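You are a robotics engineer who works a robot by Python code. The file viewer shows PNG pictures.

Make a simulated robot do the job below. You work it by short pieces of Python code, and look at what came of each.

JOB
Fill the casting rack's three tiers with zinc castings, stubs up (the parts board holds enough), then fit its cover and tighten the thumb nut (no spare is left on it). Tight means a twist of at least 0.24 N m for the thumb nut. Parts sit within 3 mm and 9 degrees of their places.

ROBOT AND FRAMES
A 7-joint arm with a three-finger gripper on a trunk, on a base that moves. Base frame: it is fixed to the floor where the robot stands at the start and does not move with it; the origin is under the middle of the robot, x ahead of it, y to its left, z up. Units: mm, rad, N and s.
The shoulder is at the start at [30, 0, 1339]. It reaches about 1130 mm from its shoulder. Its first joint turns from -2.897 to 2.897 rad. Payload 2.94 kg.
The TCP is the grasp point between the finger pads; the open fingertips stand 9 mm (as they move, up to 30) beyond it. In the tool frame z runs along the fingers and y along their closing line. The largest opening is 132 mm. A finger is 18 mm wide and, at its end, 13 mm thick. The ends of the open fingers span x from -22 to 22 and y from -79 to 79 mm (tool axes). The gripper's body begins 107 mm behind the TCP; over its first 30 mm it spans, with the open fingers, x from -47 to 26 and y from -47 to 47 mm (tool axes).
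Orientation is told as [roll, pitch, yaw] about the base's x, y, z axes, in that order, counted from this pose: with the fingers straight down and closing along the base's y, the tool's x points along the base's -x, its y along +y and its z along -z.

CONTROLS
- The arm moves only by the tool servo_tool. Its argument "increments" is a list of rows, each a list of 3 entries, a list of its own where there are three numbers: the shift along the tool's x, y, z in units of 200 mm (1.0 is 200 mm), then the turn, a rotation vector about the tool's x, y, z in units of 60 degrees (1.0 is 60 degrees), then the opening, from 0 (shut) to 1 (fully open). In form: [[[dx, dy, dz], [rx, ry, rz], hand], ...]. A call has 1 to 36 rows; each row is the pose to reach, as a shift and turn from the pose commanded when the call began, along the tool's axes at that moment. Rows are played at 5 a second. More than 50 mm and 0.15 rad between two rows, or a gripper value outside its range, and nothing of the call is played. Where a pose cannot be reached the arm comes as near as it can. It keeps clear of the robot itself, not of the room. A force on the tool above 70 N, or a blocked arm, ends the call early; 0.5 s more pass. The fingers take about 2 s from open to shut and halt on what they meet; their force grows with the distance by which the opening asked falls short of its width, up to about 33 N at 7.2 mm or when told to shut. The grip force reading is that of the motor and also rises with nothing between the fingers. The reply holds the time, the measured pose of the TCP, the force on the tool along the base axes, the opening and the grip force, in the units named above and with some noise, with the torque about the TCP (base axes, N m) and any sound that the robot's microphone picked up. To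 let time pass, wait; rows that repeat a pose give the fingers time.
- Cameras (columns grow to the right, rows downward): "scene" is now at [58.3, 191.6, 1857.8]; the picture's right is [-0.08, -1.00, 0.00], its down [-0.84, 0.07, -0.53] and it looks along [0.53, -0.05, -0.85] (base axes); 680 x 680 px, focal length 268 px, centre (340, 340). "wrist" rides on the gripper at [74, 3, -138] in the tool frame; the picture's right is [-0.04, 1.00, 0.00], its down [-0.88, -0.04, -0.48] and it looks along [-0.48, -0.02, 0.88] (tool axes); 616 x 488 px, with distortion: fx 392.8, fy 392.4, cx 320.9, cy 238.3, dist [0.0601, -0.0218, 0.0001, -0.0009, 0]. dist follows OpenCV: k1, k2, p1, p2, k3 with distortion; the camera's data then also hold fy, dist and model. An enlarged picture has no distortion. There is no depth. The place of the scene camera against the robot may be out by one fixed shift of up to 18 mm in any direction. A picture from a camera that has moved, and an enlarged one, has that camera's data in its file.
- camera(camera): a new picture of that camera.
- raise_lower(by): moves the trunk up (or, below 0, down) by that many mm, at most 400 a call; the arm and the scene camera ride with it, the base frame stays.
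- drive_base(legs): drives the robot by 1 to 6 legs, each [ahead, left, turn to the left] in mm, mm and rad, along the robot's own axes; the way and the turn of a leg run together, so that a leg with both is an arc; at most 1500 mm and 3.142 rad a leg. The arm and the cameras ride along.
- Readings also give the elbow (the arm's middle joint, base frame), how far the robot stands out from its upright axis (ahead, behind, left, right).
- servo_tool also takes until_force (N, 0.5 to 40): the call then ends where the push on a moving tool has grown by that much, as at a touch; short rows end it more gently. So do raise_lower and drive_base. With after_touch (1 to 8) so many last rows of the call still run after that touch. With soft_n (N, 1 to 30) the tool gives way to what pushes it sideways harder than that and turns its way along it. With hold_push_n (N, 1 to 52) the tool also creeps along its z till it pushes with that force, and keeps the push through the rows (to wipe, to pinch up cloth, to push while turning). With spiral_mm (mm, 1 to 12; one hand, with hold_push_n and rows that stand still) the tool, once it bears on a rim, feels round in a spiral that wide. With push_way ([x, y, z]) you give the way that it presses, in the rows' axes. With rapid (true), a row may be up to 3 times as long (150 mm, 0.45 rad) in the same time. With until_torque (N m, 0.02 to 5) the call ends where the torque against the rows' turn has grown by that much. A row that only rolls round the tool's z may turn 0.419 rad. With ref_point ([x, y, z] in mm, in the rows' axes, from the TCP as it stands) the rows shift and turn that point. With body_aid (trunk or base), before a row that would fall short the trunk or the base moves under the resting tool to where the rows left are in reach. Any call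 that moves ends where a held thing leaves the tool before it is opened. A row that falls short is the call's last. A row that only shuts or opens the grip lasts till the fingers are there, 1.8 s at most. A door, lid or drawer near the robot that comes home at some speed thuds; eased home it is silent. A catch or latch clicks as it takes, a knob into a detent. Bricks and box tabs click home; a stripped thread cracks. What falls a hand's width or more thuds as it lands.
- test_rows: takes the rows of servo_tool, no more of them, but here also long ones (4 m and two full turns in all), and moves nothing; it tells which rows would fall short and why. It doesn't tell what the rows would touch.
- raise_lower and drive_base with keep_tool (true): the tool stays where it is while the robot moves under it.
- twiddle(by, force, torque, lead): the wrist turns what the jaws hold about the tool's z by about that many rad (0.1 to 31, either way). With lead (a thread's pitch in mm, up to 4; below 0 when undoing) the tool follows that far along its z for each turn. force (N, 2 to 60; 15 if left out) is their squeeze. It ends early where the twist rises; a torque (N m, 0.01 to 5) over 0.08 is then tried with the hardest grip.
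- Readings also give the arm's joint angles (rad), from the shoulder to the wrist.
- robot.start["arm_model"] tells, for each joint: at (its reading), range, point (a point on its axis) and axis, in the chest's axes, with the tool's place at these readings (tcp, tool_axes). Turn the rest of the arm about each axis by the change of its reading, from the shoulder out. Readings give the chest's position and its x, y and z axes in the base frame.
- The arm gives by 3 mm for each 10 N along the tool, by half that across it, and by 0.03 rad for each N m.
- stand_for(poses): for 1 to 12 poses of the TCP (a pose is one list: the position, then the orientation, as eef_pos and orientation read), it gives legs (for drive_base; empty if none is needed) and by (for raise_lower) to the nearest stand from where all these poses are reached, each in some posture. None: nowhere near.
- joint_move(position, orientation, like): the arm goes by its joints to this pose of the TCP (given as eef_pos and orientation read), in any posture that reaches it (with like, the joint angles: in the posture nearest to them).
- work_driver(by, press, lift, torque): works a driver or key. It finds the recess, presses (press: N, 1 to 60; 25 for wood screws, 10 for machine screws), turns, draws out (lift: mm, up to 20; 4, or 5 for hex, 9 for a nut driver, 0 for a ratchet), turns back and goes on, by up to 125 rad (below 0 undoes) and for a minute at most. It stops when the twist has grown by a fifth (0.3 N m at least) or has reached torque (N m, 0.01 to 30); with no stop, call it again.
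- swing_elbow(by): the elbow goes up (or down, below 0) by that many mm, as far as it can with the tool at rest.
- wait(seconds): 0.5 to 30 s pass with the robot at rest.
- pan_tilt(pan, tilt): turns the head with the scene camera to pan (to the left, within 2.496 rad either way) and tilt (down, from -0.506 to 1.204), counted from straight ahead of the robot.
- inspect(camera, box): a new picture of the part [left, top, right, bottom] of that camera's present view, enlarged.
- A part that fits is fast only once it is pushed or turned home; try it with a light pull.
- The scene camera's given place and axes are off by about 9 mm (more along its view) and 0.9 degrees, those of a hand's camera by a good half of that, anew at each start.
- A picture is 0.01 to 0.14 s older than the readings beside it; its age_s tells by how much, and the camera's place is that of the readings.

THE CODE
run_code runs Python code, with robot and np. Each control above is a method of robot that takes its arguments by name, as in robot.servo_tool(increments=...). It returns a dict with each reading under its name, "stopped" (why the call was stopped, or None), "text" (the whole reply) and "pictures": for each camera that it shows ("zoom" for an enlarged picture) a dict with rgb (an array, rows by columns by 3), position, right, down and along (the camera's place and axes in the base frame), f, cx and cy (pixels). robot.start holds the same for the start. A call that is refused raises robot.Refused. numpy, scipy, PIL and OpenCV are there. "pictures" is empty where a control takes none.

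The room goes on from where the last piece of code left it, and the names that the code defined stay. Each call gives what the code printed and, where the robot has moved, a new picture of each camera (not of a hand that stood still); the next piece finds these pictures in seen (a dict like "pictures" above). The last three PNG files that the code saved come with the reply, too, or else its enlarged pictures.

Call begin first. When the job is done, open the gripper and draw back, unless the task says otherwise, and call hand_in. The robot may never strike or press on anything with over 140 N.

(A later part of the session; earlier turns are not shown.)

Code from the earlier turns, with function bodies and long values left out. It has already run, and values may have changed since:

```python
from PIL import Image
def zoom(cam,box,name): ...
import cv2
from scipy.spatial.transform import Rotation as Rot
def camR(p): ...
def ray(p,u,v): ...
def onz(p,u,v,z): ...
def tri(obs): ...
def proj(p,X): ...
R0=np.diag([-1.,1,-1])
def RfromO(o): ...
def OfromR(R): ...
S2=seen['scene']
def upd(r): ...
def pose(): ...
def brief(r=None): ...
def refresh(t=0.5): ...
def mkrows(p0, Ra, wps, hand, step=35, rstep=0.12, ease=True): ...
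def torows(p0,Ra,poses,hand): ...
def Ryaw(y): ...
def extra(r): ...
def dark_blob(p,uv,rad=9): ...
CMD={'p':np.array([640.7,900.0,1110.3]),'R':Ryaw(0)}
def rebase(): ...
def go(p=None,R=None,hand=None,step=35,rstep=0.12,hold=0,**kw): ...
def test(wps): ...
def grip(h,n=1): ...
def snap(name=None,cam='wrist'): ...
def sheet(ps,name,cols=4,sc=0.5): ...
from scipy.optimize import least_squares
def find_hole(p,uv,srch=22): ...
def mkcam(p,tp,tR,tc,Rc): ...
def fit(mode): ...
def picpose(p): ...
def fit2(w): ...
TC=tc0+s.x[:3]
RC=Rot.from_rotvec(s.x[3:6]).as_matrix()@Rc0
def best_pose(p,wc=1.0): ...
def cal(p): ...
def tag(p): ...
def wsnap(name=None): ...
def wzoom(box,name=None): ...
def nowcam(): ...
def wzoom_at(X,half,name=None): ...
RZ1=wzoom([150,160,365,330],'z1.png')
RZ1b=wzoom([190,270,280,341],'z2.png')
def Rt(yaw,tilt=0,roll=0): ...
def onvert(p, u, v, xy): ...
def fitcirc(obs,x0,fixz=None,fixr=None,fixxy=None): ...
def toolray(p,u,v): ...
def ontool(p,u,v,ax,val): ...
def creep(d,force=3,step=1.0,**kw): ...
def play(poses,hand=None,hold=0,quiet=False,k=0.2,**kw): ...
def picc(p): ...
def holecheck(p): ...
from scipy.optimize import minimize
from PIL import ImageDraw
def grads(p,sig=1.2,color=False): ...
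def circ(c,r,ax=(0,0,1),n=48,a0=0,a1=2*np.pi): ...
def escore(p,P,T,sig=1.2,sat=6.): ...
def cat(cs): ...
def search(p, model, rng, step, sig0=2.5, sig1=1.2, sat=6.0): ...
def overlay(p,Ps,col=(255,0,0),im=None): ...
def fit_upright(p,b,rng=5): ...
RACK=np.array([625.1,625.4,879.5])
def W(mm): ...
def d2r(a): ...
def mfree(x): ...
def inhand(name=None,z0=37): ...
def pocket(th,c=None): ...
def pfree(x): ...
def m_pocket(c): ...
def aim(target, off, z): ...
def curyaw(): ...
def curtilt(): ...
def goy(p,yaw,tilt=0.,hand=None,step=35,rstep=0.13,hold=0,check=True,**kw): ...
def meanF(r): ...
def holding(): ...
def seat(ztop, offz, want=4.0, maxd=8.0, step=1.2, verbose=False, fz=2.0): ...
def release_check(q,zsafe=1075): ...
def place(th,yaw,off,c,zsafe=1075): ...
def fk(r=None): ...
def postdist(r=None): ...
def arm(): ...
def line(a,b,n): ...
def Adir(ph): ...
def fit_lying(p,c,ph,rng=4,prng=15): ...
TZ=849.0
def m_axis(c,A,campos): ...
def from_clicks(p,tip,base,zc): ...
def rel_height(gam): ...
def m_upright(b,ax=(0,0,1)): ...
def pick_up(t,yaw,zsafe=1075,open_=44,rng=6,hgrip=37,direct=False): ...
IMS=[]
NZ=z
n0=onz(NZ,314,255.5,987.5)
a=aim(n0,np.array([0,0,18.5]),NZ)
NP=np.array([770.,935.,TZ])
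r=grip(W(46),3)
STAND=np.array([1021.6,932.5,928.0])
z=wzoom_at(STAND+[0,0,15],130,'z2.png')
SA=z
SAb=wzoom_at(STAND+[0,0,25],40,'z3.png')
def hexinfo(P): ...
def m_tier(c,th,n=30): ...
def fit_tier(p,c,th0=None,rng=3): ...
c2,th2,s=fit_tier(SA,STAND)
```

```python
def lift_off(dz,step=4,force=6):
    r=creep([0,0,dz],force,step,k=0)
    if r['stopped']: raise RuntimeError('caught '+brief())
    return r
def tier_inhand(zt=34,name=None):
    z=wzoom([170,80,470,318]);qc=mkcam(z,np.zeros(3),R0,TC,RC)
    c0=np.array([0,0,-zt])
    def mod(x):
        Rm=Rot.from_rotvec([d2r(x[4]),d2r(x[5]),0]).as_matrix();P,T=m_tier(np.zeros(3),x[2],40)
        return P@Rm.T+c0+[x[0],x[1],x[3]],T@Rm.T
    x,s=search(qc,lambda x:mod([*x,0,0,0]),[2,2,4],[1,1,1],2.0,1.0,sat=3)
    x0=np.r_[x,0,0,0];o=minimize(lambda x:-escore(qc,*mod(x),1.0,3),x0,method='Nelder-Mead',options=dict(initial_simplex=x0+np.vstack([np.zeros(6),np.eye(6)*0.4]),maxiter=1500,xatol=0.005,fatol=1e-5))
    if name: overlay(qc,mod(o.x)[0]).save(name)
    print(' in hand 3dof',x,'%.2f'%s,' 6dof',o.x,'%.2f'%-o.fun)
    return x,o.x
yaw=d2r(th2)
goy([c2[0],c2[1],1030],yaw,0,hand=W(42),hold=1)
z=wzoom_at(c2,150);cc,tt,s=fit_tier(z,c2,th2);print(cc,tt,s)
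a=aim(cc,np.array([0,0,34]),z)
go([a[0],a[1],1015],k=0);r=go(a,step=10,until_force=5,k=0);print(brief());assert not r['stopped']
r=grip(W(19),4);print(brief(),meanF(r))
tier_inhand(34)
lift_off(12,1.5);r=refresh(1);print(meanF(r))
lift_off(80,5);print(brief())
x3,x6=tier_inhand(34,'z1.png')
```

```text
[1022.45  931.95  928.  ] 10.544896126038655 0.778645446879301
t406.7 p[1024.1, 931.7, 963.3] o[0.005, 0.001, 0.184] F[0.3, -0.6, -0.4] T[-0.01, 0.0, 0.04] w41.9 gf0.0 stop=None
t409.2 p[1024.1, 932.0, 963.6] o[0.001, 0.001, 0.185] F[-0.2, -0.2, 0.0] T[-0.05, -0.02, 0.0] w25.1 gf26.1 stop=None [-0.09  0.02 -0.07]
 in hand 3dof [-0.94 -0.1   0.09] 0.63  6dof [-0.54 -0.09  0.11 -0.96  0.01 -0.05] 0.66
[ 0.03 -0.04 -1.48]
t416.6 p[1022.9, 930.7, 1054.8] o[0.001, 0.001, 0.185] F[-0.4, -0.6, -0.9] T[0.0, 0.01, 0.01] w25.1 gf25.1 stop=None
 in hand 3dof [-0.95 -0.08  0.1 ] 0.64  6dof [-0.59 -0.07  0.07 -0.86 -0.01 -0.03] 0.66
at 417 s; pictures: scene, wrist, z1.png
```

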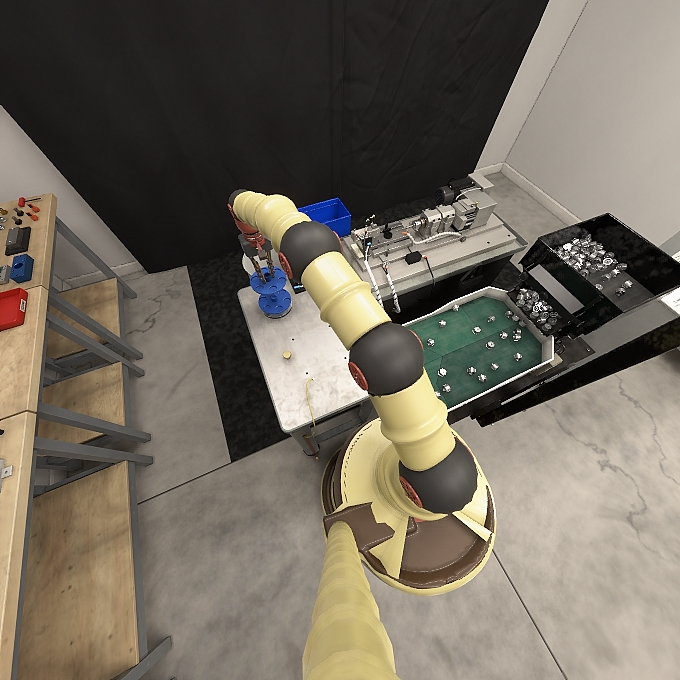

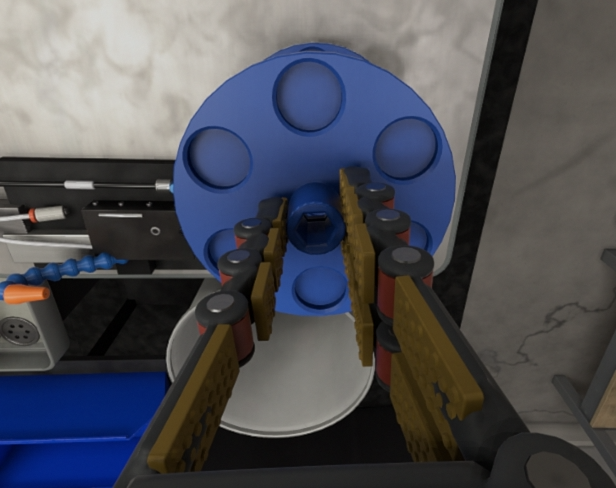

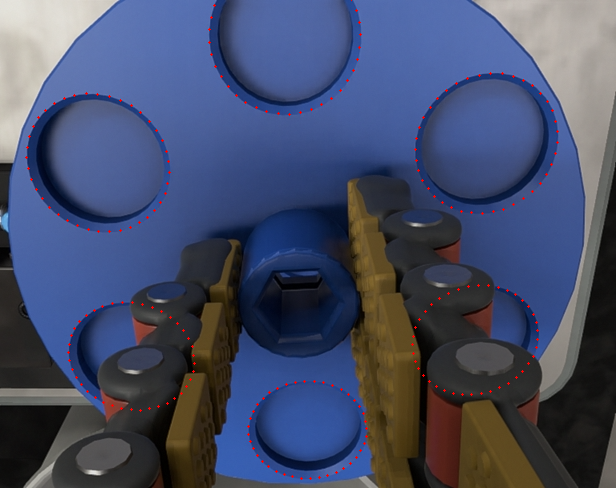

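```python
POSTXY=np.array([625.1,625.5])
def slide_down(zend,offz,step,fzmax=6,verbose=True,n=40):
    # lower till the part's bottom reaches zend; give way sideways
    F=meanF(play([(CMD['p'],CMD['R'])],hold=3,k=0))
    for i in range(n):
        fl=np.linalg.norm(F[:2]);mv=np.zeros(3);zb=CMD['p'][2]-offz
        if fl>0.8: mv[:2]=F[:2]/fl*min(0.7,0.1+fl/6)
        if F[2]<1.5:
            if zb<=zend+0.01 and fl<=0.8: return True
            mv[2]=-min(step,max(zb-zend,0))
        elif fl<=0.8:
            if F[2]>fzmax: return False
            mv[2]=-0.6
        r=play([(CMD['p']+mv*0.5,CMD['R']),(CMD['p']+mv,CMD['R'])],hold=4,k=0);F=meanF(r)
        if verbose: print('  zb %.1f (cmd %.1f)'%(r['eef_pos'][2]-offz,CMD['p'][2]-offz),CMD['p'][:2],F,r['wrist_torque'])
    return False
toff=R0.T@np.array([x6[0],x6[1],-34+x6[3]]);print(toff);BZ=toff[2]+8
yaw=d2r(-18.0-x6[2])
go([*CMD['p'][:2],1080]);goy([POSTXY[0],POSTXY[1],1080],yaw,0,step=30)
R=Rt(yaw);tp=np.r_[POSTXY-(R@toff)[:2],1013+BZ]
r=go(tp,R,step=10,hold=2);print(brief());arm()
z=wsnap();print(z['bp']-tp,Rot.from_matrix(z['bR']@R.T).as_rotvec()*1000);holecheck(z)
a=aim(np.r_[POSTXY,1013+8],toff,z);print(a-CMD['p'])
go(a,k=0)
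ok=slide_down(985,BZ,2.5);print(ok)
```

```text
[ 0.59 -0.07 34.86]
t423.9 p[625.9, 623.8, 1055.4] o[0.004, -0.005, -0.313] F[0.5, -0.2, -1.6] T[0.02, 0.02, -0.01] w25.1 gf25.4 stop=None
 q [0.209, -0.145, 0.801, 1.969, 0.01, 0.51, 0.096] elbow [385.0, 671.8, 1662.5] chest z 1290.0 post dist 492
[ 0.14 -0.82 -0.54] [ 2.44 -4.49  2.77]
  hole 3 [-0.16 -0.18  0.  ]
[-0.3   0.74  0.54]
  zb 1011.1 (cmd 1010.9) [625.43 625.81] [-0.25 -0.07 -1.56] [0.0, 0.0, -0.04]
  zb 1008.6 (cmd 1008.4) [625.43 625.81] [ 0.03 -0.04 -1.53] [-0.03, 0.02, -0.02]
  zb 1005.6 (cmd 1005.9) [625.43 625.81] [-0.03  0.1  -1.82] [-0.01, 0.01, -0.01]
  zb 1004.0 (cmd 1003.4) [625.43 625.81] [-0.13 -0.09 -1.53] [-0.01, -0.01, -0.02]
  zb 999.8 (cmd 1000.9) [625.43 625.81] [ 0.33 -0.09 -1.49] [0.0, 0.02, -0.01]
  zb 997.6 (cmd 998.4) [625.43 625.81] [ 0.06  0.   -1.71] [-0.01, 0.02, 0.0]
  zb 994.9 (cmd 995.9) [625.43 625.81] [-0.09 -0.47 -1.58] [-0.02, -0.03, -0.02]
  zb 993.5 (cmd 993.4) [625.43 625.81] [ 0.27 -0.16 -1.32] [0.0, 0.0, -0.04]
  zb 989.6 (cmd 990.9) [625.43 625.81] [ 0.05  0.06 -1.52] [-0.02, 0.0, -0.01]
  zb 988.3 (cmd 988.4) [625.43 625.81] [ 0.13 -1.46 -1.06] [-0.04, 0.01, -0.03]
  zb 985.8 (cmd 985.9) [625.46 625.47] [ 0.34  0.01 -1.93] [0.03, -0.01, 0.02]
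  zb 984.7 (cmd 985.0) [625.46 625.47] [ 0.25 -0.92 -1.42] [-0.05, 0.01, -0.01]
  zb 984.8 (cmd 985.0) [625.53 625.22] [ 0.09  0.14 -1.78] [0.0, -0.02, 0.03]
True
at 442 s; pictures: scene, wrist
```

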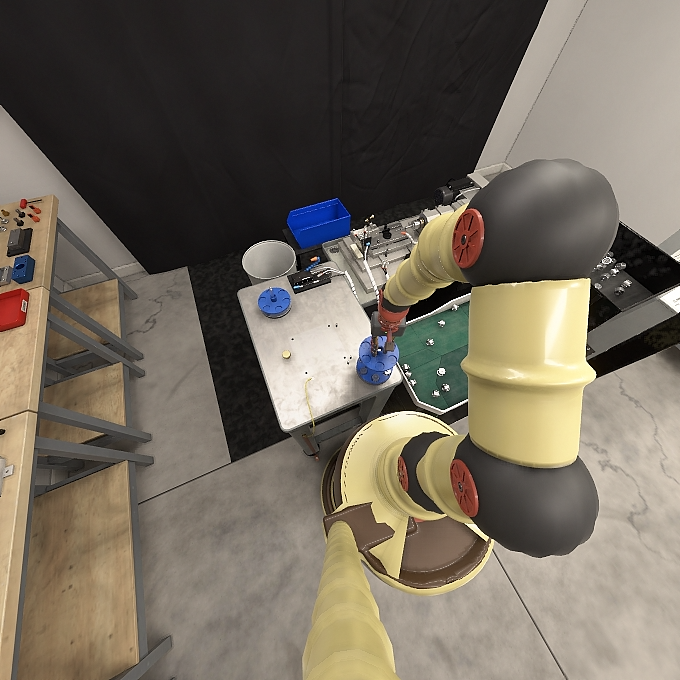

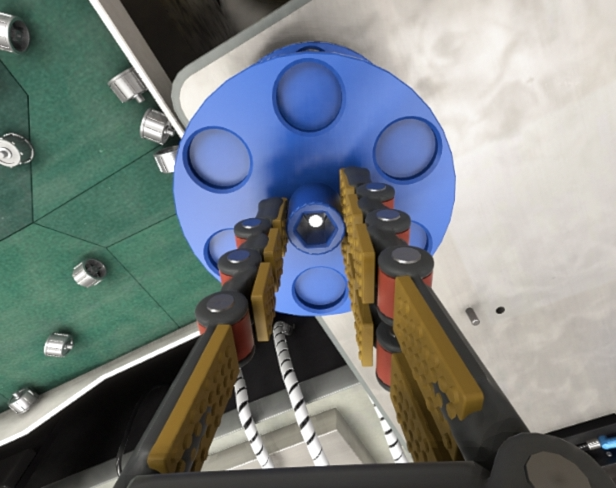

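```python
ok=slide_down(970,BZ,3.5);print(ok);assert ok
ok=slide_down(908,BZ,7);print(ok);assert ok
ok=slide_down(899,BZ,1.2,fzmax=2.5);print(ok,brief())
```

```text
zb 981.0 (cmd 981.5) [625.53 625.22] [ 0.51  0.53 -1.76] [-0.03, -0.04, 0.01]
  zb 979.3 (cmd 978.0) [625.53 625.22] [ 0.49  0.   -1.51] [-0.02, -0.01, 0.01]
  zb 974.5 (cmd 974.5) [625.53 625.22] [ 0.54  0.38 -1.31] [0.01, 0.02, -0.01]
  zb 971.2 (cmd 971.0) [625.53 625.22] [ 1.01  0.73 -1.57] [-0.01, -0.01, -0.01]
  zb 969.4 (cmd 970.0) [625.77 625.4 ] [ 0.41 -0.08 -1.48] [0.0, 0.02, 0.0]
True
  zb 963.3 (cmd 963.0) [625.77 625.4 ] [ 0.9   0.22 -1.63] [-0.01, -0.01, 0.01]
  zb 956.1 (cmd 956.0) [626.02 625.46] [ 0.16 -0.06 -1.5 ] [0.0, -0.02, -0.01]
  zb 947.6 (cmd 949.0) [626.02 625.46] [-0.34  0.01 -1.79] [-0.02, -0.01, -0.02]
  zb 942.3 (cmd 942.0) [626.02 625.46] [-0.16 -0.36 -1.77] [0.0, 0.05, 0.0]
  zb 933.7 (cmd 935.0) [626.02 625.46] [-0.45 -0.59 -1.63] [0.02, -0.02, 0.01]
  zb 928.3 (cmd 928.0) [626.02 625.46] [-0.66 -0.45 -1.8 ] [-0.04, 0.01, -0.05]
  zb 921.1 (cmd 921.0) [626.02 625.46] [-0.37  0.39 -1.62] [-0.02, -0.04, -0.03]
  zb 914.2 (cmd 914.0) [626.02 625.46] [-0.08 -0.2  -1.53] [-0.01, 0.01, -0.02]
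  zb 908.0 (cmd 908.0) [626.02 625.46] [-0.31 -0.68 -1.63] [0.01, 0.03, -0.02]
True
  zb 907.5 (cmd 906.8) [625.81 625.21] [-0.15  0.3  -1.73] [0.02, 0.0, 0.0]
  zb 904.7 (cmd 905.6) [625.81 625.21] [ 0.09 -0.29 -1.68] [0.0, 0.04, -0.01]
  zb 904.3 (cmd 904.4) [625.81 625.21] [-0.06 -0.41 -0.11] [0.01, -0.01, -0.02]
  zb 905.0 (cmd 903.2) [625.81 625.21] [-1.28 -1.2   3.86] [0.01, 0.06, 0.0]
  zb 905.0 (cmd 903.2) [625.53 624.94] [-0.58  0.98  3.92] [0.1, -0.02, 0.0]
  zb 905.0 (cmd 903.2) [625.38 625.19] [-0.46  0.87  4.17] [0.06, 0.03, 0.0]
  zb 905.0 (cmd 903.2) [625.26 625.43] [-0.61  0.7   3.9 ] [0.07, 0.03, 0.01]
  zb 905.0 (cmd 903.2) [625.09 625.62] [1.12 0.18 3.42] [0.03, 0.0, -0.01]
  zb 905.0 (cmd 903.2) [625.37 625.66] [-0.29  0.82  3.49] [0.07, 0.02, 0.01]
  zb 905.0 (cmd 903.2) [625.29 625.89] [-1.46 -1.24  4.01] [0.06, 0.03, 0.05]
  zb 905.0 (cmd 903.2) [624.97 625.62] [-1.5  -1.42  3.88] [0.0, 0.02, -0.01]
  zb 905.0 (cmd 903.2) [624.65 625.32] [0.94 0.67 3.67] [0.06, 0.03, -0.04]
  zb 905.0 (cmd 903.2) [624.89 625.49] [1.27 0.45 3.25] [0.06, 0.0, -0.01]
  zb 905.0 (cmd 903.2) [625.2 625.6] [1.29 0.36 3.15] [0.07, -0.03, -0.02]
  zb 905.0 (cmd 903.2) [625.51 625.68] [-0.57  1.06  3.7 ] [0.08, 0.0, -0.01]
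  zb 905.0 (cmd 903.2) [625.36 625.95] [-0.98 -1.25  4.03] [0.02, 0.02, 0.01]
  zb 905.0 (cmd 903.2) [625.14 625.66] [0.96 0.33 3.35] [0.08, 0.02, 0.01]
  zb 905.0 (cmd 903.2) [625.39 625.75] [-0.97 -1.3   4.09] [0.03, 0.04, -0.03]
  zb 904.9 (cmd 903.2) [625.17 625.45] [-0.93  0.8   3.92] [0.1, -0.02, 0.02]
  zb 905.0 (cmd 903.2) [624.94 625.65] [1.3  0.68 3.19] [0.09, -0.01, -0.02]
  zb 905.0 (cmd 903.2) [625.25 625.81] [1.2  0.41 3.26] [0.04, 0.0, 0.02]
  zb 905.0 (cmd 903.2) [625.54 625.91] [-1.08 -1.24  4.09] [0.01, 0.01, 0.01]
  zb 904.9 (cmd 903.2) [625.3  625.63] [-1.26 -1.27  4.35] [0.06, 0.0, 0.03]
  zb 904.9 (cmd 903.2) [625.02 625.34] [-0.56  0.98  3.74] [0.09, -0.04, -0.01]
  zb 904.9 (cmd 903.2) [624.87 625.6 ] [0.98 0.27 3.3 ] [0.07, 0.01, -0.06]
  zb 904.9 (cmd 903.2) [625.13 625.67] [1.46 0.61 3.26] [0.07, -0.01, -0.03]
  zb 904.9 (cmd 903.2) [625.47 625.81] [-0.51  0.98  3.62] [0.05, -0.01, -0.01]
  zb 904.9 (cmd 903.2) [625.34 626.06] [-1.2  -1.14  4.06] [0.04, -0.01, -0.01]
  zb 904.9 (cmd 903.2) [625.06 625.8 ] [-0.59  0.62  4.03] [0.07, 0.0, 0.03]
  zb 904.9 (cmd 903.2) [624.9  625.98] [1.1  0.8  3.45] [0.07, 0.01, 0.0]
  zb 904.9 (cmd 903.2) [625.16 626.17] [1.35 0.53 3.21] [0.08, -0.02, -0.04]
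  zb 904.9 (cmd 903.2) [625.48 626.29] [-1.74 -1.95  7.15] [0.02, 0.05, 0.02]
  zb 904.9 (cmd 903.2) [625.12 625.89] [-1.86 -1.87  7.  ] [0.04, 0.03, 0.06]
  zb 904.9 (cmd 903.2) [624.74 625.51] [0.61 0.23 6.2 ] [0.1, 0.05, 0.0]
False t507.3 p[626.2, 626.0, 947.8] o[0.008, -0.004, -0.313] F[0.3, 0.6, 5.8] T[0.1, 0.05, 0.0] w25.1 gf25.1 stop=None
at 507 s; pictures: scene, wrist
```

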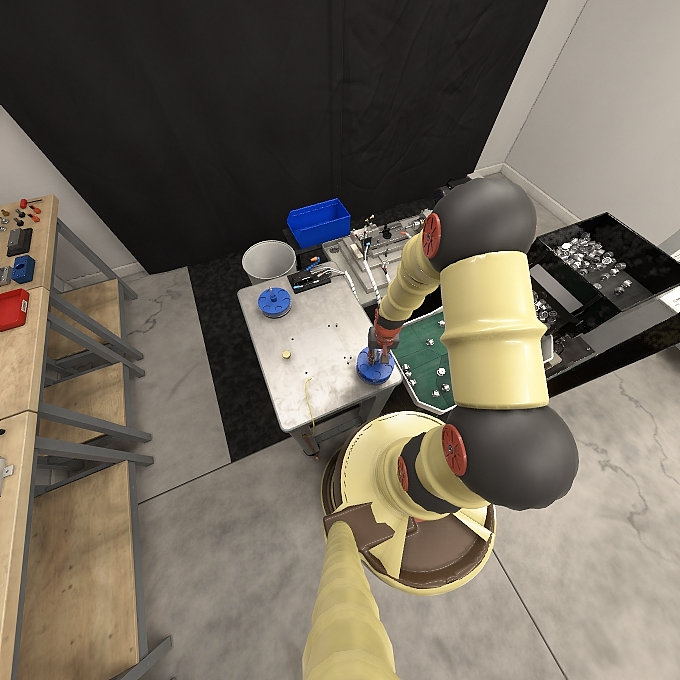

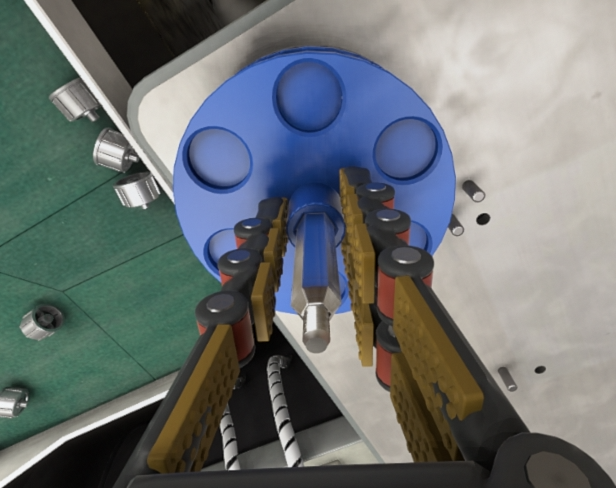

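```python
go([625.3,625.6,CMD['p'][2]+1.7],k=0)
grip(W(42),3)
r=go(CMD['p']+[0,0,130],step=20,until_force=8);assert not r['stopped']
goy([640,650,1085],d2r(-70),-0.25,hand=1.0,hold=1)
z=wzoom_at([625,625,912],110,'z1.png');c,th,s=fit_tier(z,[625.1,625.4,912.3],42);print(c,th,s)
RACK2=np.array([625.1,625.4,912.3]);TH2=th
goy([620,400,1085],d2r(-55),-0.3,hold=1);arm()
B1=wsnap('z2.png')
```

```text
[625.31 625.72 912.3 ] 42.16036077175976 0.9860934894166573
 q [0.73, 0.227, 0.616, 1.576, 0.086, 1.016, 0.178] elbow [431.4, 538.3, 1626.3] chest z 1289.7 post dist 324
at 520 s; pictures: scene, wrist, z1.png, z2.png
```

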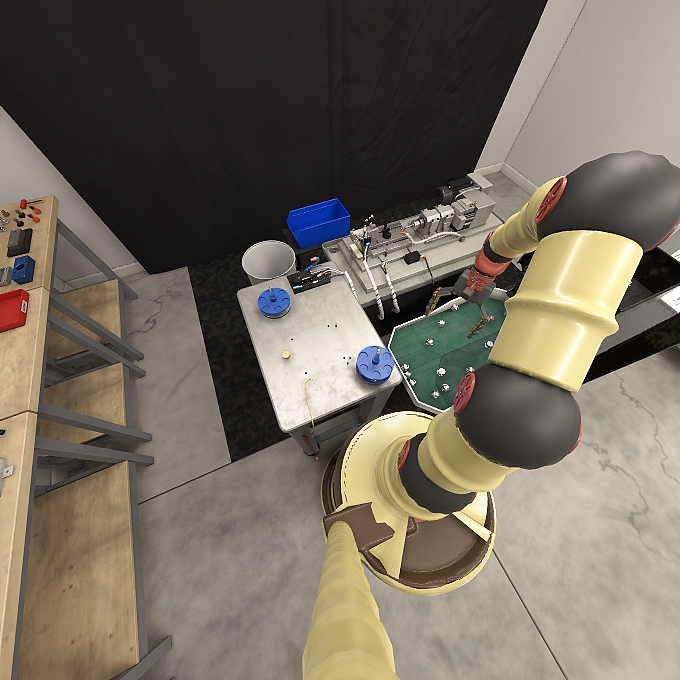

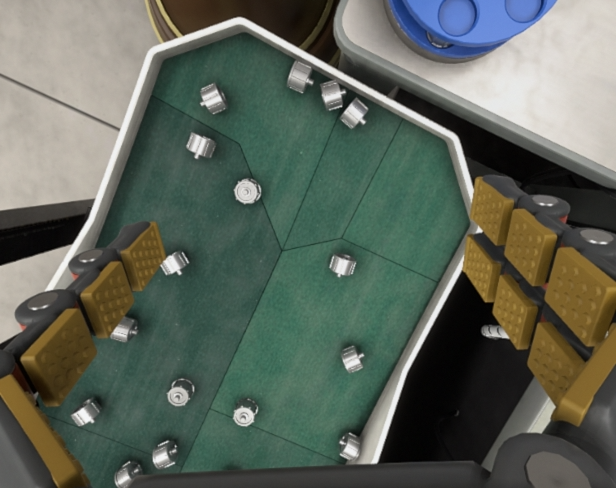

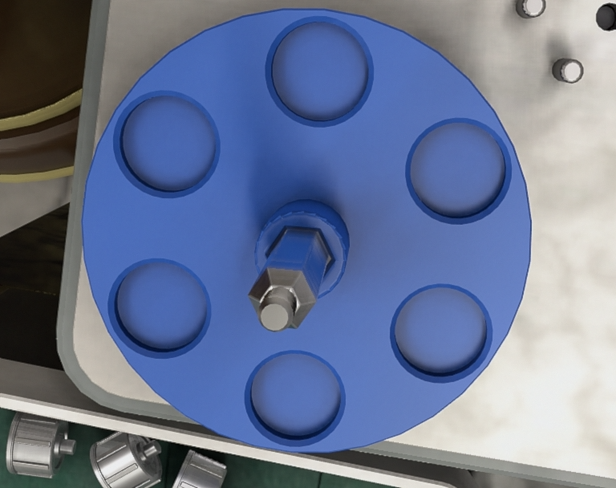

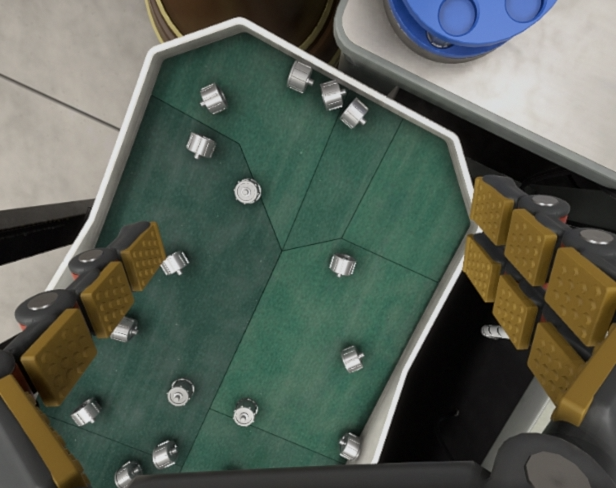

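```python
goy([660,250,1060],d2r(-70),-0.2,hold=1);arm()
B2=wsnap()
Image.fromarray(cv2.resize(B2['rgb'],None,fx=2,fy=2,interpolation=cv2.INTER_CUBIC)).save('z1.png')
```

```text
q [0.866, 0.49, 0.529, 1.281, 0.079, 1.03, 0.311] elbow [458.3, 461.0, 1570.5] chest z 1288.6 post dist 263
at 522 s; pictures: scene, wrist, z1.png
```

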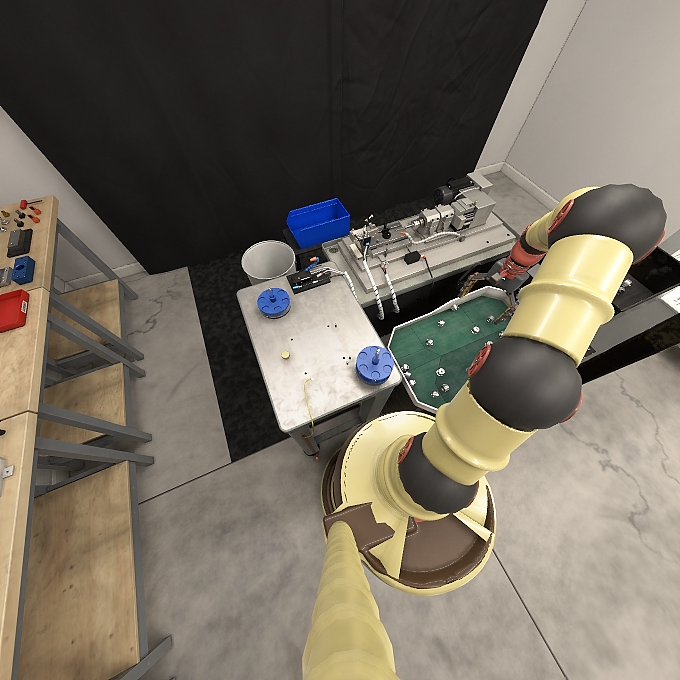

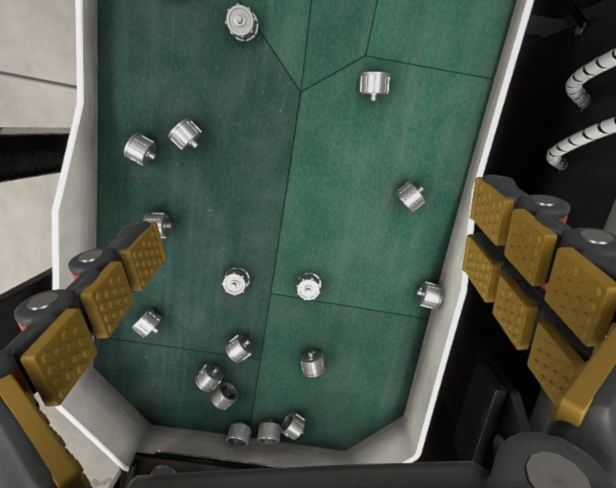

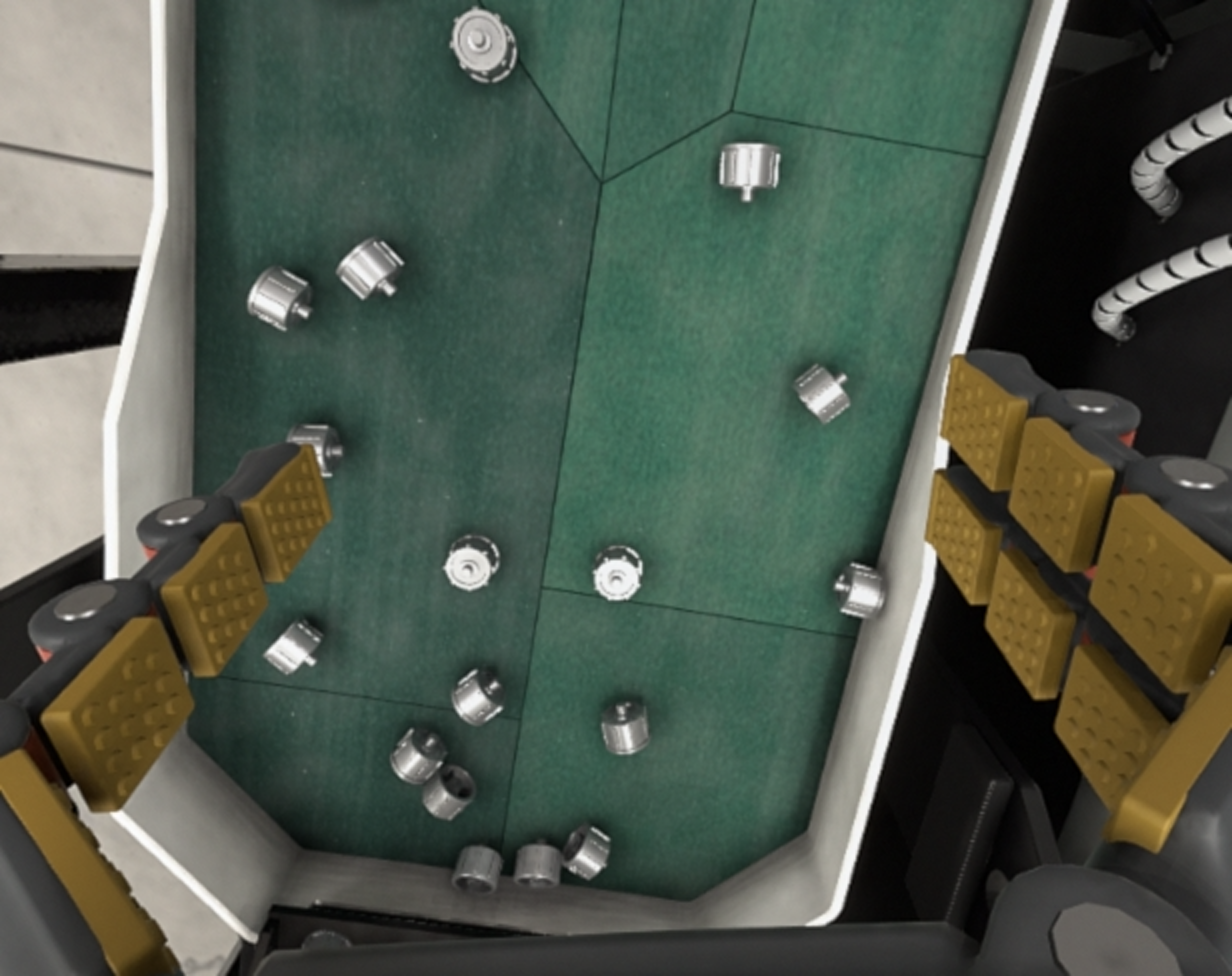

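```python
for nm,a,b in [('Y',(281.5,250.5),(301,91.5)),('k',(342.5,238),(366,55.5)),('T',(212,409),(271.5,294)),('wallR',(436,282),(492.5,78.5)),('rimL',(90,217),(80,104)),('rimR',(409,358),(478,177))]:
    print(nm,tri([(B1,*a),(B2,*b)]))
for nm,a,b in [('s1',(246,191),(239,20)),('s2',(178,396),(234,285)),('s3',(243,416),(308,290))]:
    print(nm,tri([(B1,*a),(B2,*b)]))
S2f=S2
for nm,a,b in [('rim far corner',(415,460),(365+408/4,260+98/4)),('rim near',(57,402),(365+637/4,260+365/4)),('rim near2',(127,470),(365+640/4,260+280/4))]:
    print(nm,tri([(B2,*a),(S2,*b)]))
def ortho(ps,z,x0=380,x1=950,y0=-180,y1=620,s=1.3):
    xs=np.arange(x1,x0,-1/s);ys=np.arange(y1,y0,-1/s)
    X,Y=np.meshgrid(xs,ys,indexing='ij');P=np.stack([X.ravel(),Y.ravel(),np.full(X.size,z)],1);out=[]
    for p in ps:
        uv=proj(p,P).astype(np.float32).reshape(*X.shape,2)
        im=Image.fromarray(cv2.remap(p['rgb'],uv[...,0],uv[...,1],cv2.INTER_CUBIC));d=ImageDraw.Draw(im)
        for x in range(400,x1,100): d.line([0,(x1-x)*s,12,(x1-x)*s],fill=(255,255,0));d.text((14,(x1-x)*s-5),str(x),fill=(255,255,0))
        for y in range(-100,y1,100): d.line([(y1-y)*s,0,(y1-y)*s,12],fill=(255,255,0));d.text(((y1-y)*s-8,14),str(y),fill=(255,255,0))
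        out.append(im)
    return out
```

```text
Y (array([620.26, 317.97, 790.16]), [0.25, 0.25])
k (array([672.57, 368.6 , 788.66]), [0.49, 0.49])
T (array([651.55,  94.26, 787.46]), [1.27, 1.27])
wallR (array([796.16, 383.88, 792.94]), [1.04, 1.04])
rimL (array([420.64, 240.73, 801.95]), [0.09, 0.09])
rimR (array([815.67, 291.84, 809.76]), [0.83, 0.83])
s1 (array([551.09, 358.37, 806.19]), [0.53, 0.53])
s2 (array([607.38,  98.96, 801.97]), [0.27, 0.27])
s3 (array([688.18, 118.03, 803.17]), [0.22, 0.22])
rim far corner (array([835.06,  11.34, 896.51]), [4.1, 4.1])
rim near (array([467.84, -63.39, 855.38]), [3.94, 3.94])
rim near2 (array([ 554.75, -128.66,  858.43]), [4.4, 4.4])
at 522 s; pictures: none, as the robot has not moved
```

```python
goy([660,250,1000],d2r(-50),0,hand=W(28))
goy([660,250,860],d2r(-50),0,step=25,hold=1);print(brief());arm()
B3=wsnap()
print(tri([(B2,301,91.5),(B1,281.5,250.5)]))
r=go([660,250,830],step=8,until_force=3,k=0);print(brief())
if not r['stopped']:
    r=creep([0,0,-26],2.5,0.8,k=0);print(brief())
B4=wsnap('z1.png')
go(CMD['p']+[0,0,60],step=15,hold=1)
```

```text
t526.0 p[661.9, 249.8, 858.4] o[-0.002, 0.0, -0.872] F[0.1, 0.5, -0.8] T[-0.01, 0.03, 0.01] w28.2 gf0.1 stop=None
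 q [0.836, 0.665, 0.703, 1.26, -0.002, 0.508, 0.038] elbow [497.8, 429.8, 1469.2] chest z 1289.6 post dist 276
(array([620.26, 317.97, 790.16]), [0.25, 0.25])
t527.9 p[659.4, 249.6, 830.6] o[-0.002, 0.0, -0.872] F[-0.5, 0.9, 0.3] T[0.01, -0.01, 0.0] w28.2 gf0.0 stop=None
  STOPPED stopped in row 9: the force on the tool changed by as much as was asked; the commanded pos
t530.1 p[660.5, 250.0, 824.2] o[-0.002, 0.0, -0.872] F[0.0, 1.7, -0.1] T[0.01, 0.0, -0.01] w28.2 gf0.1 stop=stopped in row 9: the force on the tool changed by as much as was asked; the commanded pose now lies on the row's line, as far along as the tool got
at 532 s; pictures: scene, wrist, z1.png
```

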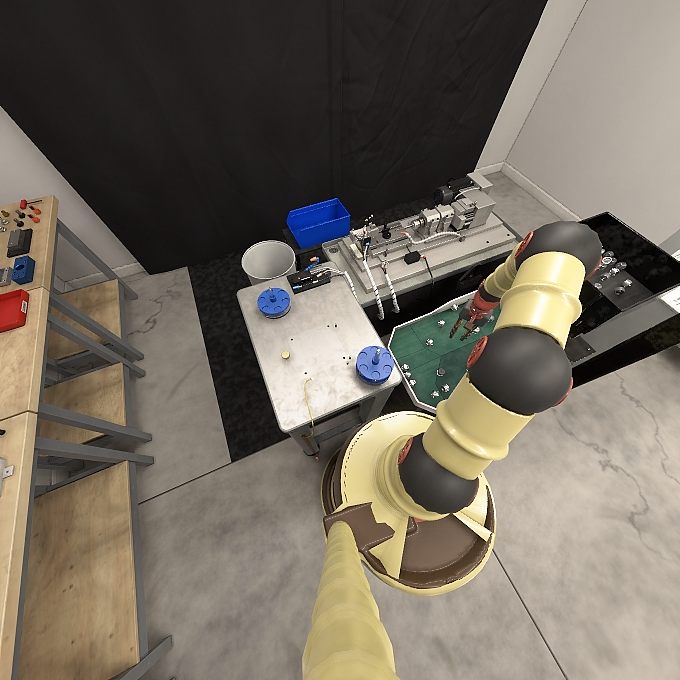

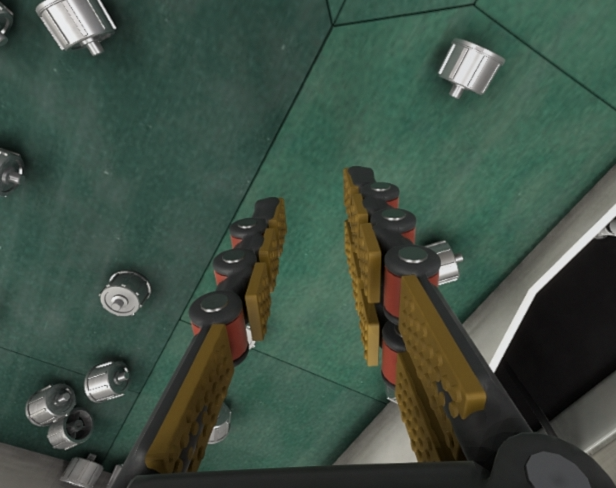

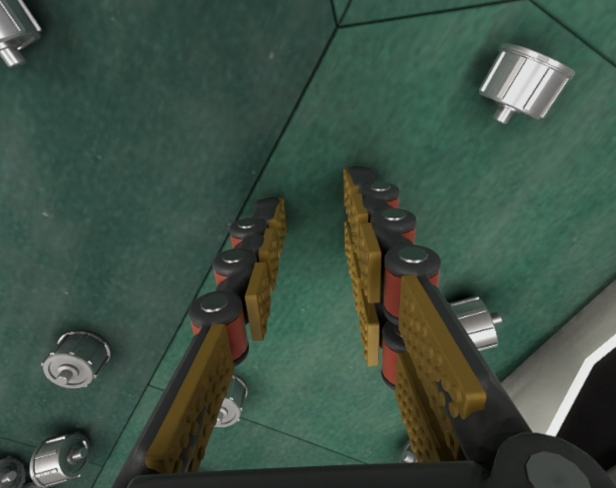

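```python
B5=wsnap()
print('Y',tri([(B2,301,91.5),(B1,281.5,250.5),(B4,338,26),(B5,332,25)]))
print('k',tri([(B2,366,55.5),(B1,342.5,238),(B5,474,4)]))
print('T',tri([(B2,271.5,294),(B1,212,409),(B4,150,386),(B5,180,321)]))
print('s2',tri([(B2,234,285),(B1,178,396),(B4,62,381),(B5,117,305)]))
print('rimR',tri([(B1,409,358),(B2,478,177),(B5,533,291)]))
FZ=794.0
o=ortho([B1,B2],FZ+14)
o[0].save('z1.png');o[1].save('z2.png')
```

```text
Y (array([620.13, 317.58, 788.7 ]), [0.62, 0.07, 0.59, 0.6])
k (array([672.43, 368.68, 788.06]), [0.32, 0.7, 0.43])
T (array([650.56,  97.28, 793.43]), [0.7, 2.25, 0.46, 1.24])
s2 (array([608.  , 108.55, 818.92]), [1.69, 2.57, 1.11, 0.59])
rimR (array([813.16, 287.52, 816.73]), [6.18, 4.57, 10.5])
at 532 s; pictures: z1.png, z2.png
```

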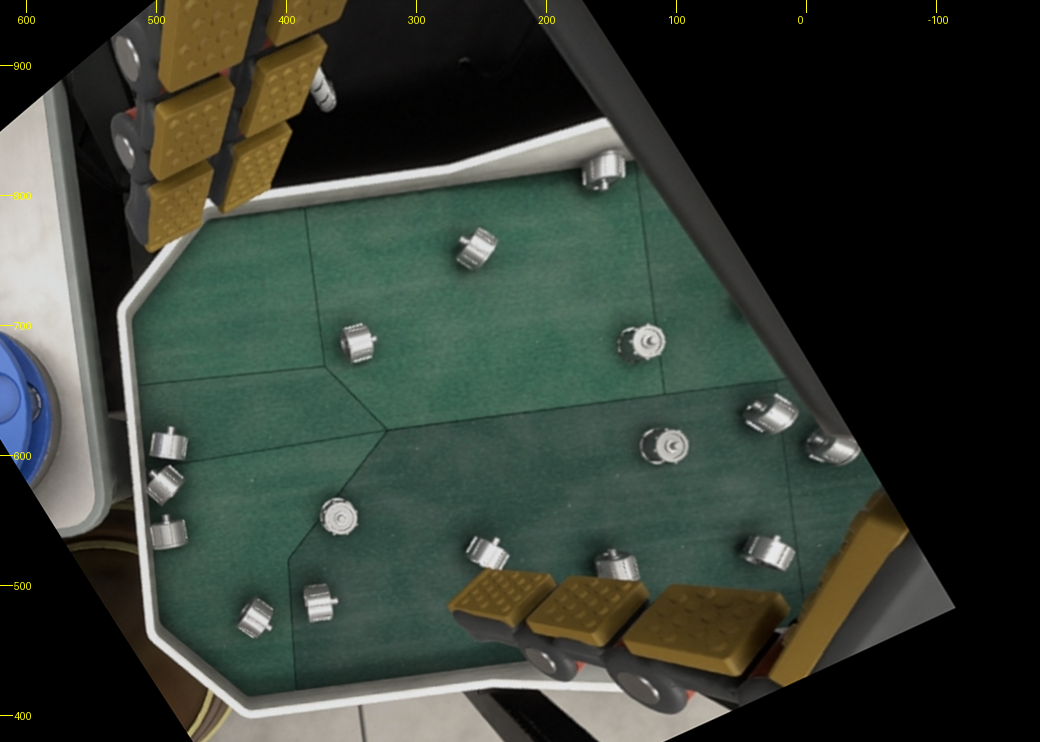

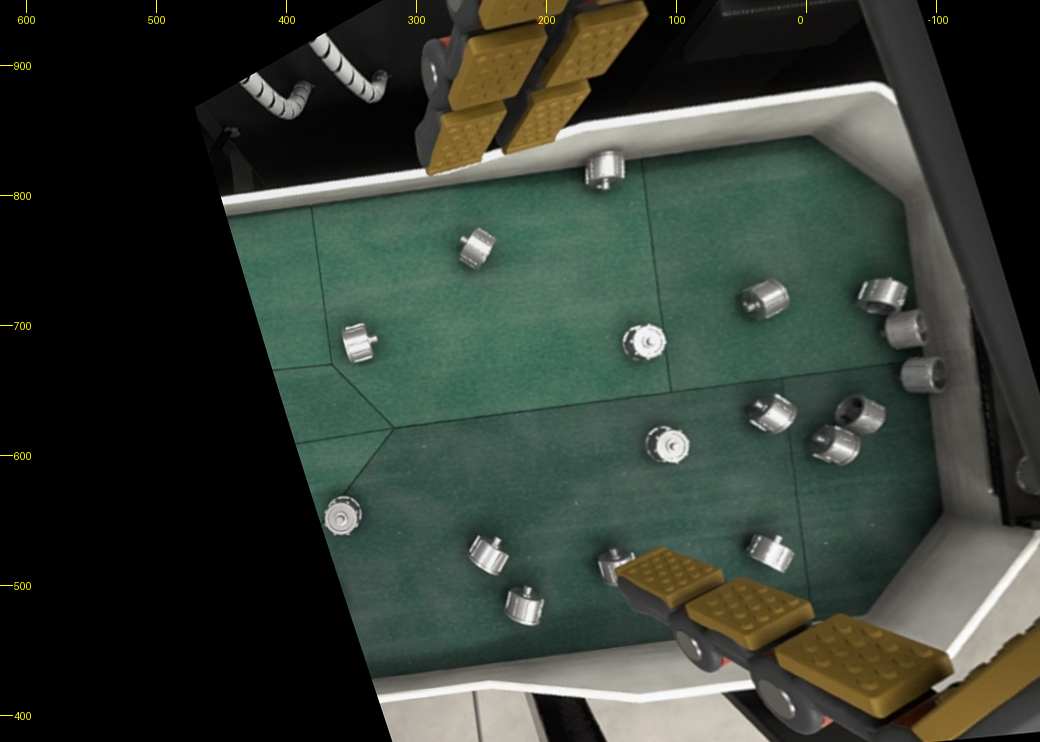

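```python
go([660,250,828],step=12,until_force=5,k=0)
for i in range(14):
    r=play([(CMD['p']+[0,0,-1.0],CMD['R'])],hold=4,k=0);F=meanF(r);print(round(CMD['p'][2],1),r['eef_pos'],F,r['wrist_torque'])
    if F[2]>4: break
B6=wsnap();z=wzoom([240,130,400,257],'z1.png')
go(CMD['p']+[0,0,60],step=15,hold=1)
```

```text
827.0 [659.7, 250.5, 828.7] [-0.04  0.06  0.06] [-0.01, 0.01, -0.01]
826.0 [660.1, 250.7, 825.8] [0.14 0.04 0.05] [0.02, -0.03, -0.02]
825.0 [661.1, 250.3, 826.0] [ 0.2  -0.02 -0.17] [0.02, 0.0, 0.03]
824.0 [660.9, 249.0, 824.3] [ 0.1   0.43 -0.03] [-0.01, 0.0, 0.0]
823.0 [660.9, 248.7, 824.2] [0.07 1.26 2.38] [0.02, -0.05, 0.01]
822.0 [660.9, 248.6, 824.1] [-0.5   2.72  5.17] [0.1, -0.06, 0.06]
at 543 s; pictures: scene, wrist, z1.png
```

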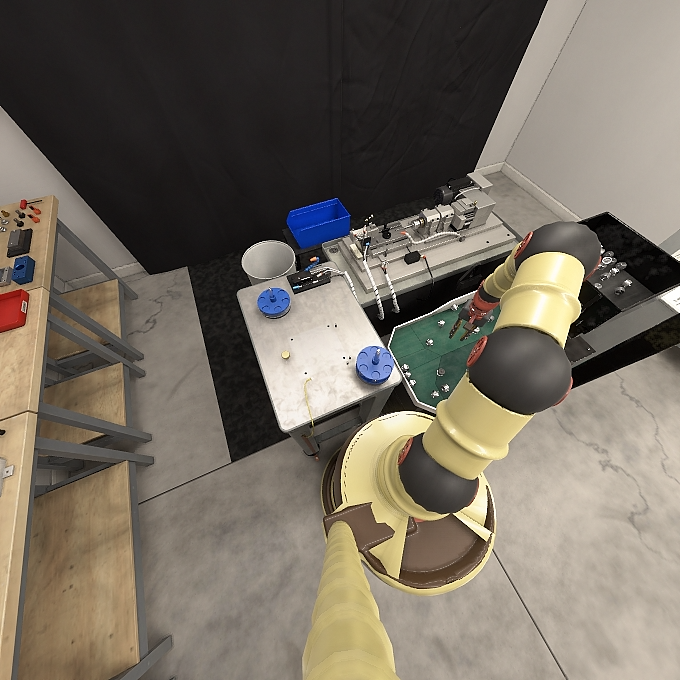

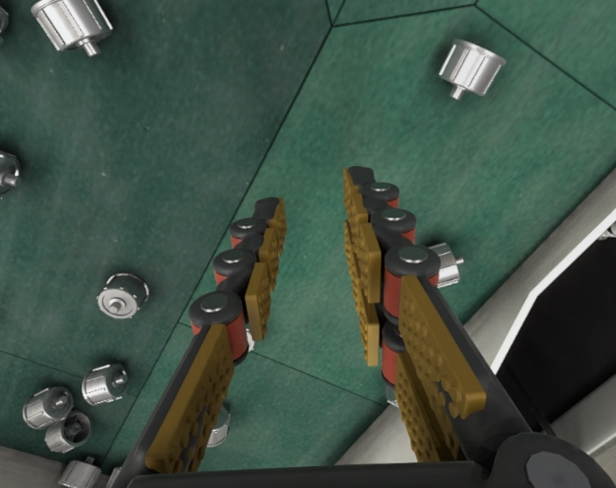

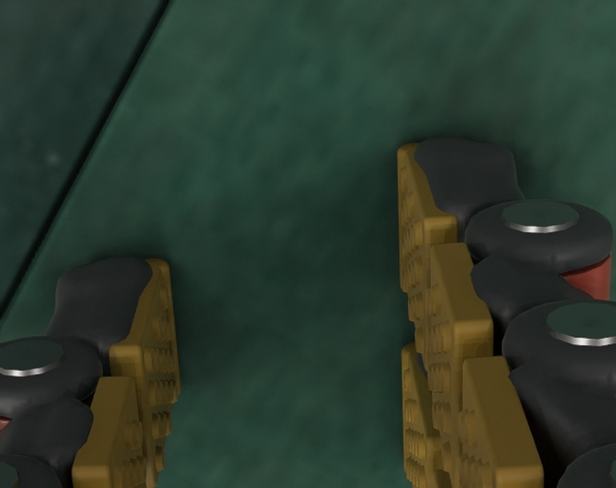

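```python
UP=[np.array([551.5,358.,789]),np.array([607.,107.,794]),np.array([688.,123.,794])]
def two_view(t,yaws):
    zs=[]
    for yw in yaws:
        goy([t[0],t[1],905],d2r(yw),0.0,hand=W(60),hold=1)
        zs.append(wzoom_at(t+[0,0,15],55))
    obs=[]
    for z in zs:
        b,s,im=fit_upright(z,t,7);IMS.append(im);u,v=proj(z,b+[0,0,20])[0];obs.append((z,u,v));print('  ',b,round(s,2))
    X,e=tri(obs);return X-[0,0,20],e
IMS=[]
go([660,250,905])
for i in (2,1,0):
    X,e=two_view(UP[i],(-10,-130) if i!=1 else (-130,-10));print(i,X,e);UP[i]=X;arm()
sheet(IMS,'z1.png',3,0.5)
```

```text
[688.59 122.05 794.  ] 0.99
   [686.83 121.89 794.  ] 0.97
2 [687.55 122.45 796.99] [0.18, 0.18]
 q [0.93, 0.862, 0.501, 0.997, 0.01, 0.777, 1.333] elbow [486.9, 385.4, 1439.0] chest z 1289.9 post dist 233
   [606.81 103.69 794.  ] 0.98
   [607.98 104.36 794.  ] 0.98
1 [607.29 104.42 796.26] [0.14, 0.14]
 q [1.035, 0.78, 0.55, 1.096, 0.003, 0.71, -0.86] elbow [448.4, 372.0, 1463.0] chest z 1290.0 post dist 180
   [555.02 357.2  789.  ] 0.93
   [551.21 356.5  789.  ] 0.86
0 [552.73 357.91 795.65] [0.23, 0.23]
 q [0.857, 0.309, 0.841, 1.689, 0.012, 0.302, 1.398] elbow [442.7, 483.5, 1558.3] chest z 1288.8 post dist 267
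at 563 s; pictures: scene, wrist, z1.png
```

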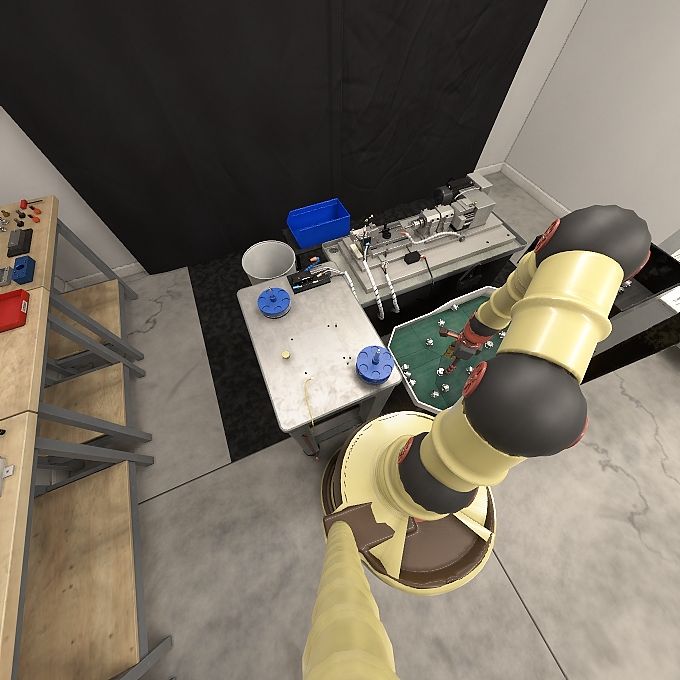

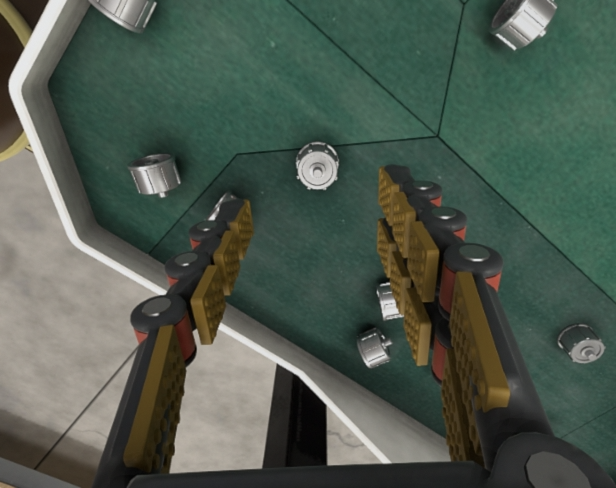

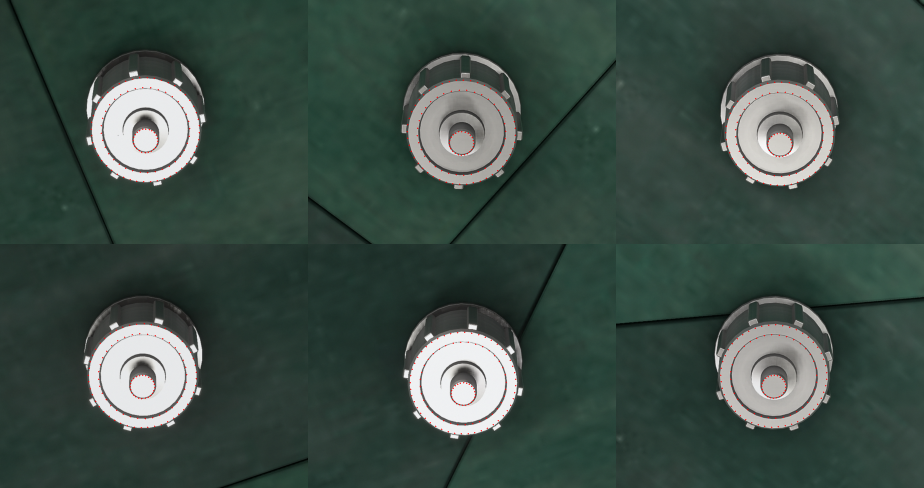

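```python
FZ=794.6
for u in UP: u[2]=FZ
def place(th,yaw,off,c,zsafe=1075):
    q=pocket(th,c)
    go([*CMD['p'][:2],zsafe]);goy([q[0],q[1],zsafe],yaw)
    r=go([q[0],q[1],q[2]+off[2]+55],Rt(yaw),step=25,hold=1,until_force=8)
    if r['stopped']: raise RuntimeError('touch above '+brief())
    z=wzoom_at(q,70);x,s=search(z,lambda x:m_pocket(q+[x[0],x[1],0]),[3,3],[.5,.5],2.0,1.2,sat=3)
    print(' pocket d',x,'score %.2f'%s)
    if s<0.35 or np.abs(x).max()>2.5: overlay(z,m_pocket(q+[x[0],x[1],0])[0]).save('err.png');raise RuntimeError('pocket fit')
    qq=q+[x[0],x[1],0]
    a=aim(qq+[0,0,2.5],off,z)
    r=go(a,step=12,until_force=5,k=0)
    if r['stopped']: raise RuntimeError('touch early '+brief())
    p0=CMD['p'].copy();depth,F=seat(q[2],off[2],want=3.2,maxd=8.5);print(' depth %.1f'%depth,'F',F,'shift',(CMD['p']-p0)[:2])
    release_check(q,zsafe)
SLOTS=[(-18.0,-48.0),(-78.0,-108.0),(102.0,-48.0),(42.0,-108.0),(162.0,12.0),(-138.0,72.0)]
IMS=[]
off=pick_up(UP[0],d2r(-50),direct=True);place(SLOTS[0][0],d2r(SLOTS[0][1]),off,RACK2)
off=pick_up(UP[2],d2r(-70));place(SLOTS[1][0],d2r(SLOTS[1][1]),off,RACK2)
off=pick_up(UP[1],d2r(-60));place(SLOTS[2][0],d2r(SLOTS[2][1]),off,RACK2)
sheet(IMS,'z1.png',3,0.5)
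```

```text
found [553.18 357.99 794.6 ] d [0.45 0.07] score 0.97
 held [-0.42 -0.13 37.  ] score 0.92 w 27.3 gf 18.9
 pocket d [ 0.26 -0.65] score 0.70
 depth 4.9 F [-1.12  0.9   3.47] shift [-0.37  0.14]
 seat [-0.66 -1.09] score 0.98
 found [687.37 121.77 794.6 ] d [-0.19 -0.68] score 0.97
 held [ 0.15 -0.29 37.  ] score 0.87 w 27.1 gf 18.8
 pocket d [-1.88 -0.4 ] score 0.63
 depth 4.0 F [0.12 1.02 3.25] shift [0. 0.]
 seat [-2.32 -0.51] score 0.78
 found [607.4 103.8 794.6] d [ 0.11 -0.62] score 0.96
 held [-1.72 -0.14 37.  ] score 0.92 w 27.1 gf 18.4
 pocket d [2.04 0.57] score 0.62
 depth 5.3 F [-0.02  0.12  6.58] shift [0. 0.]
 seat [ 3.   -0.15] score 0.96
at 670 s; pictures: scene, wrist, z1.png
```

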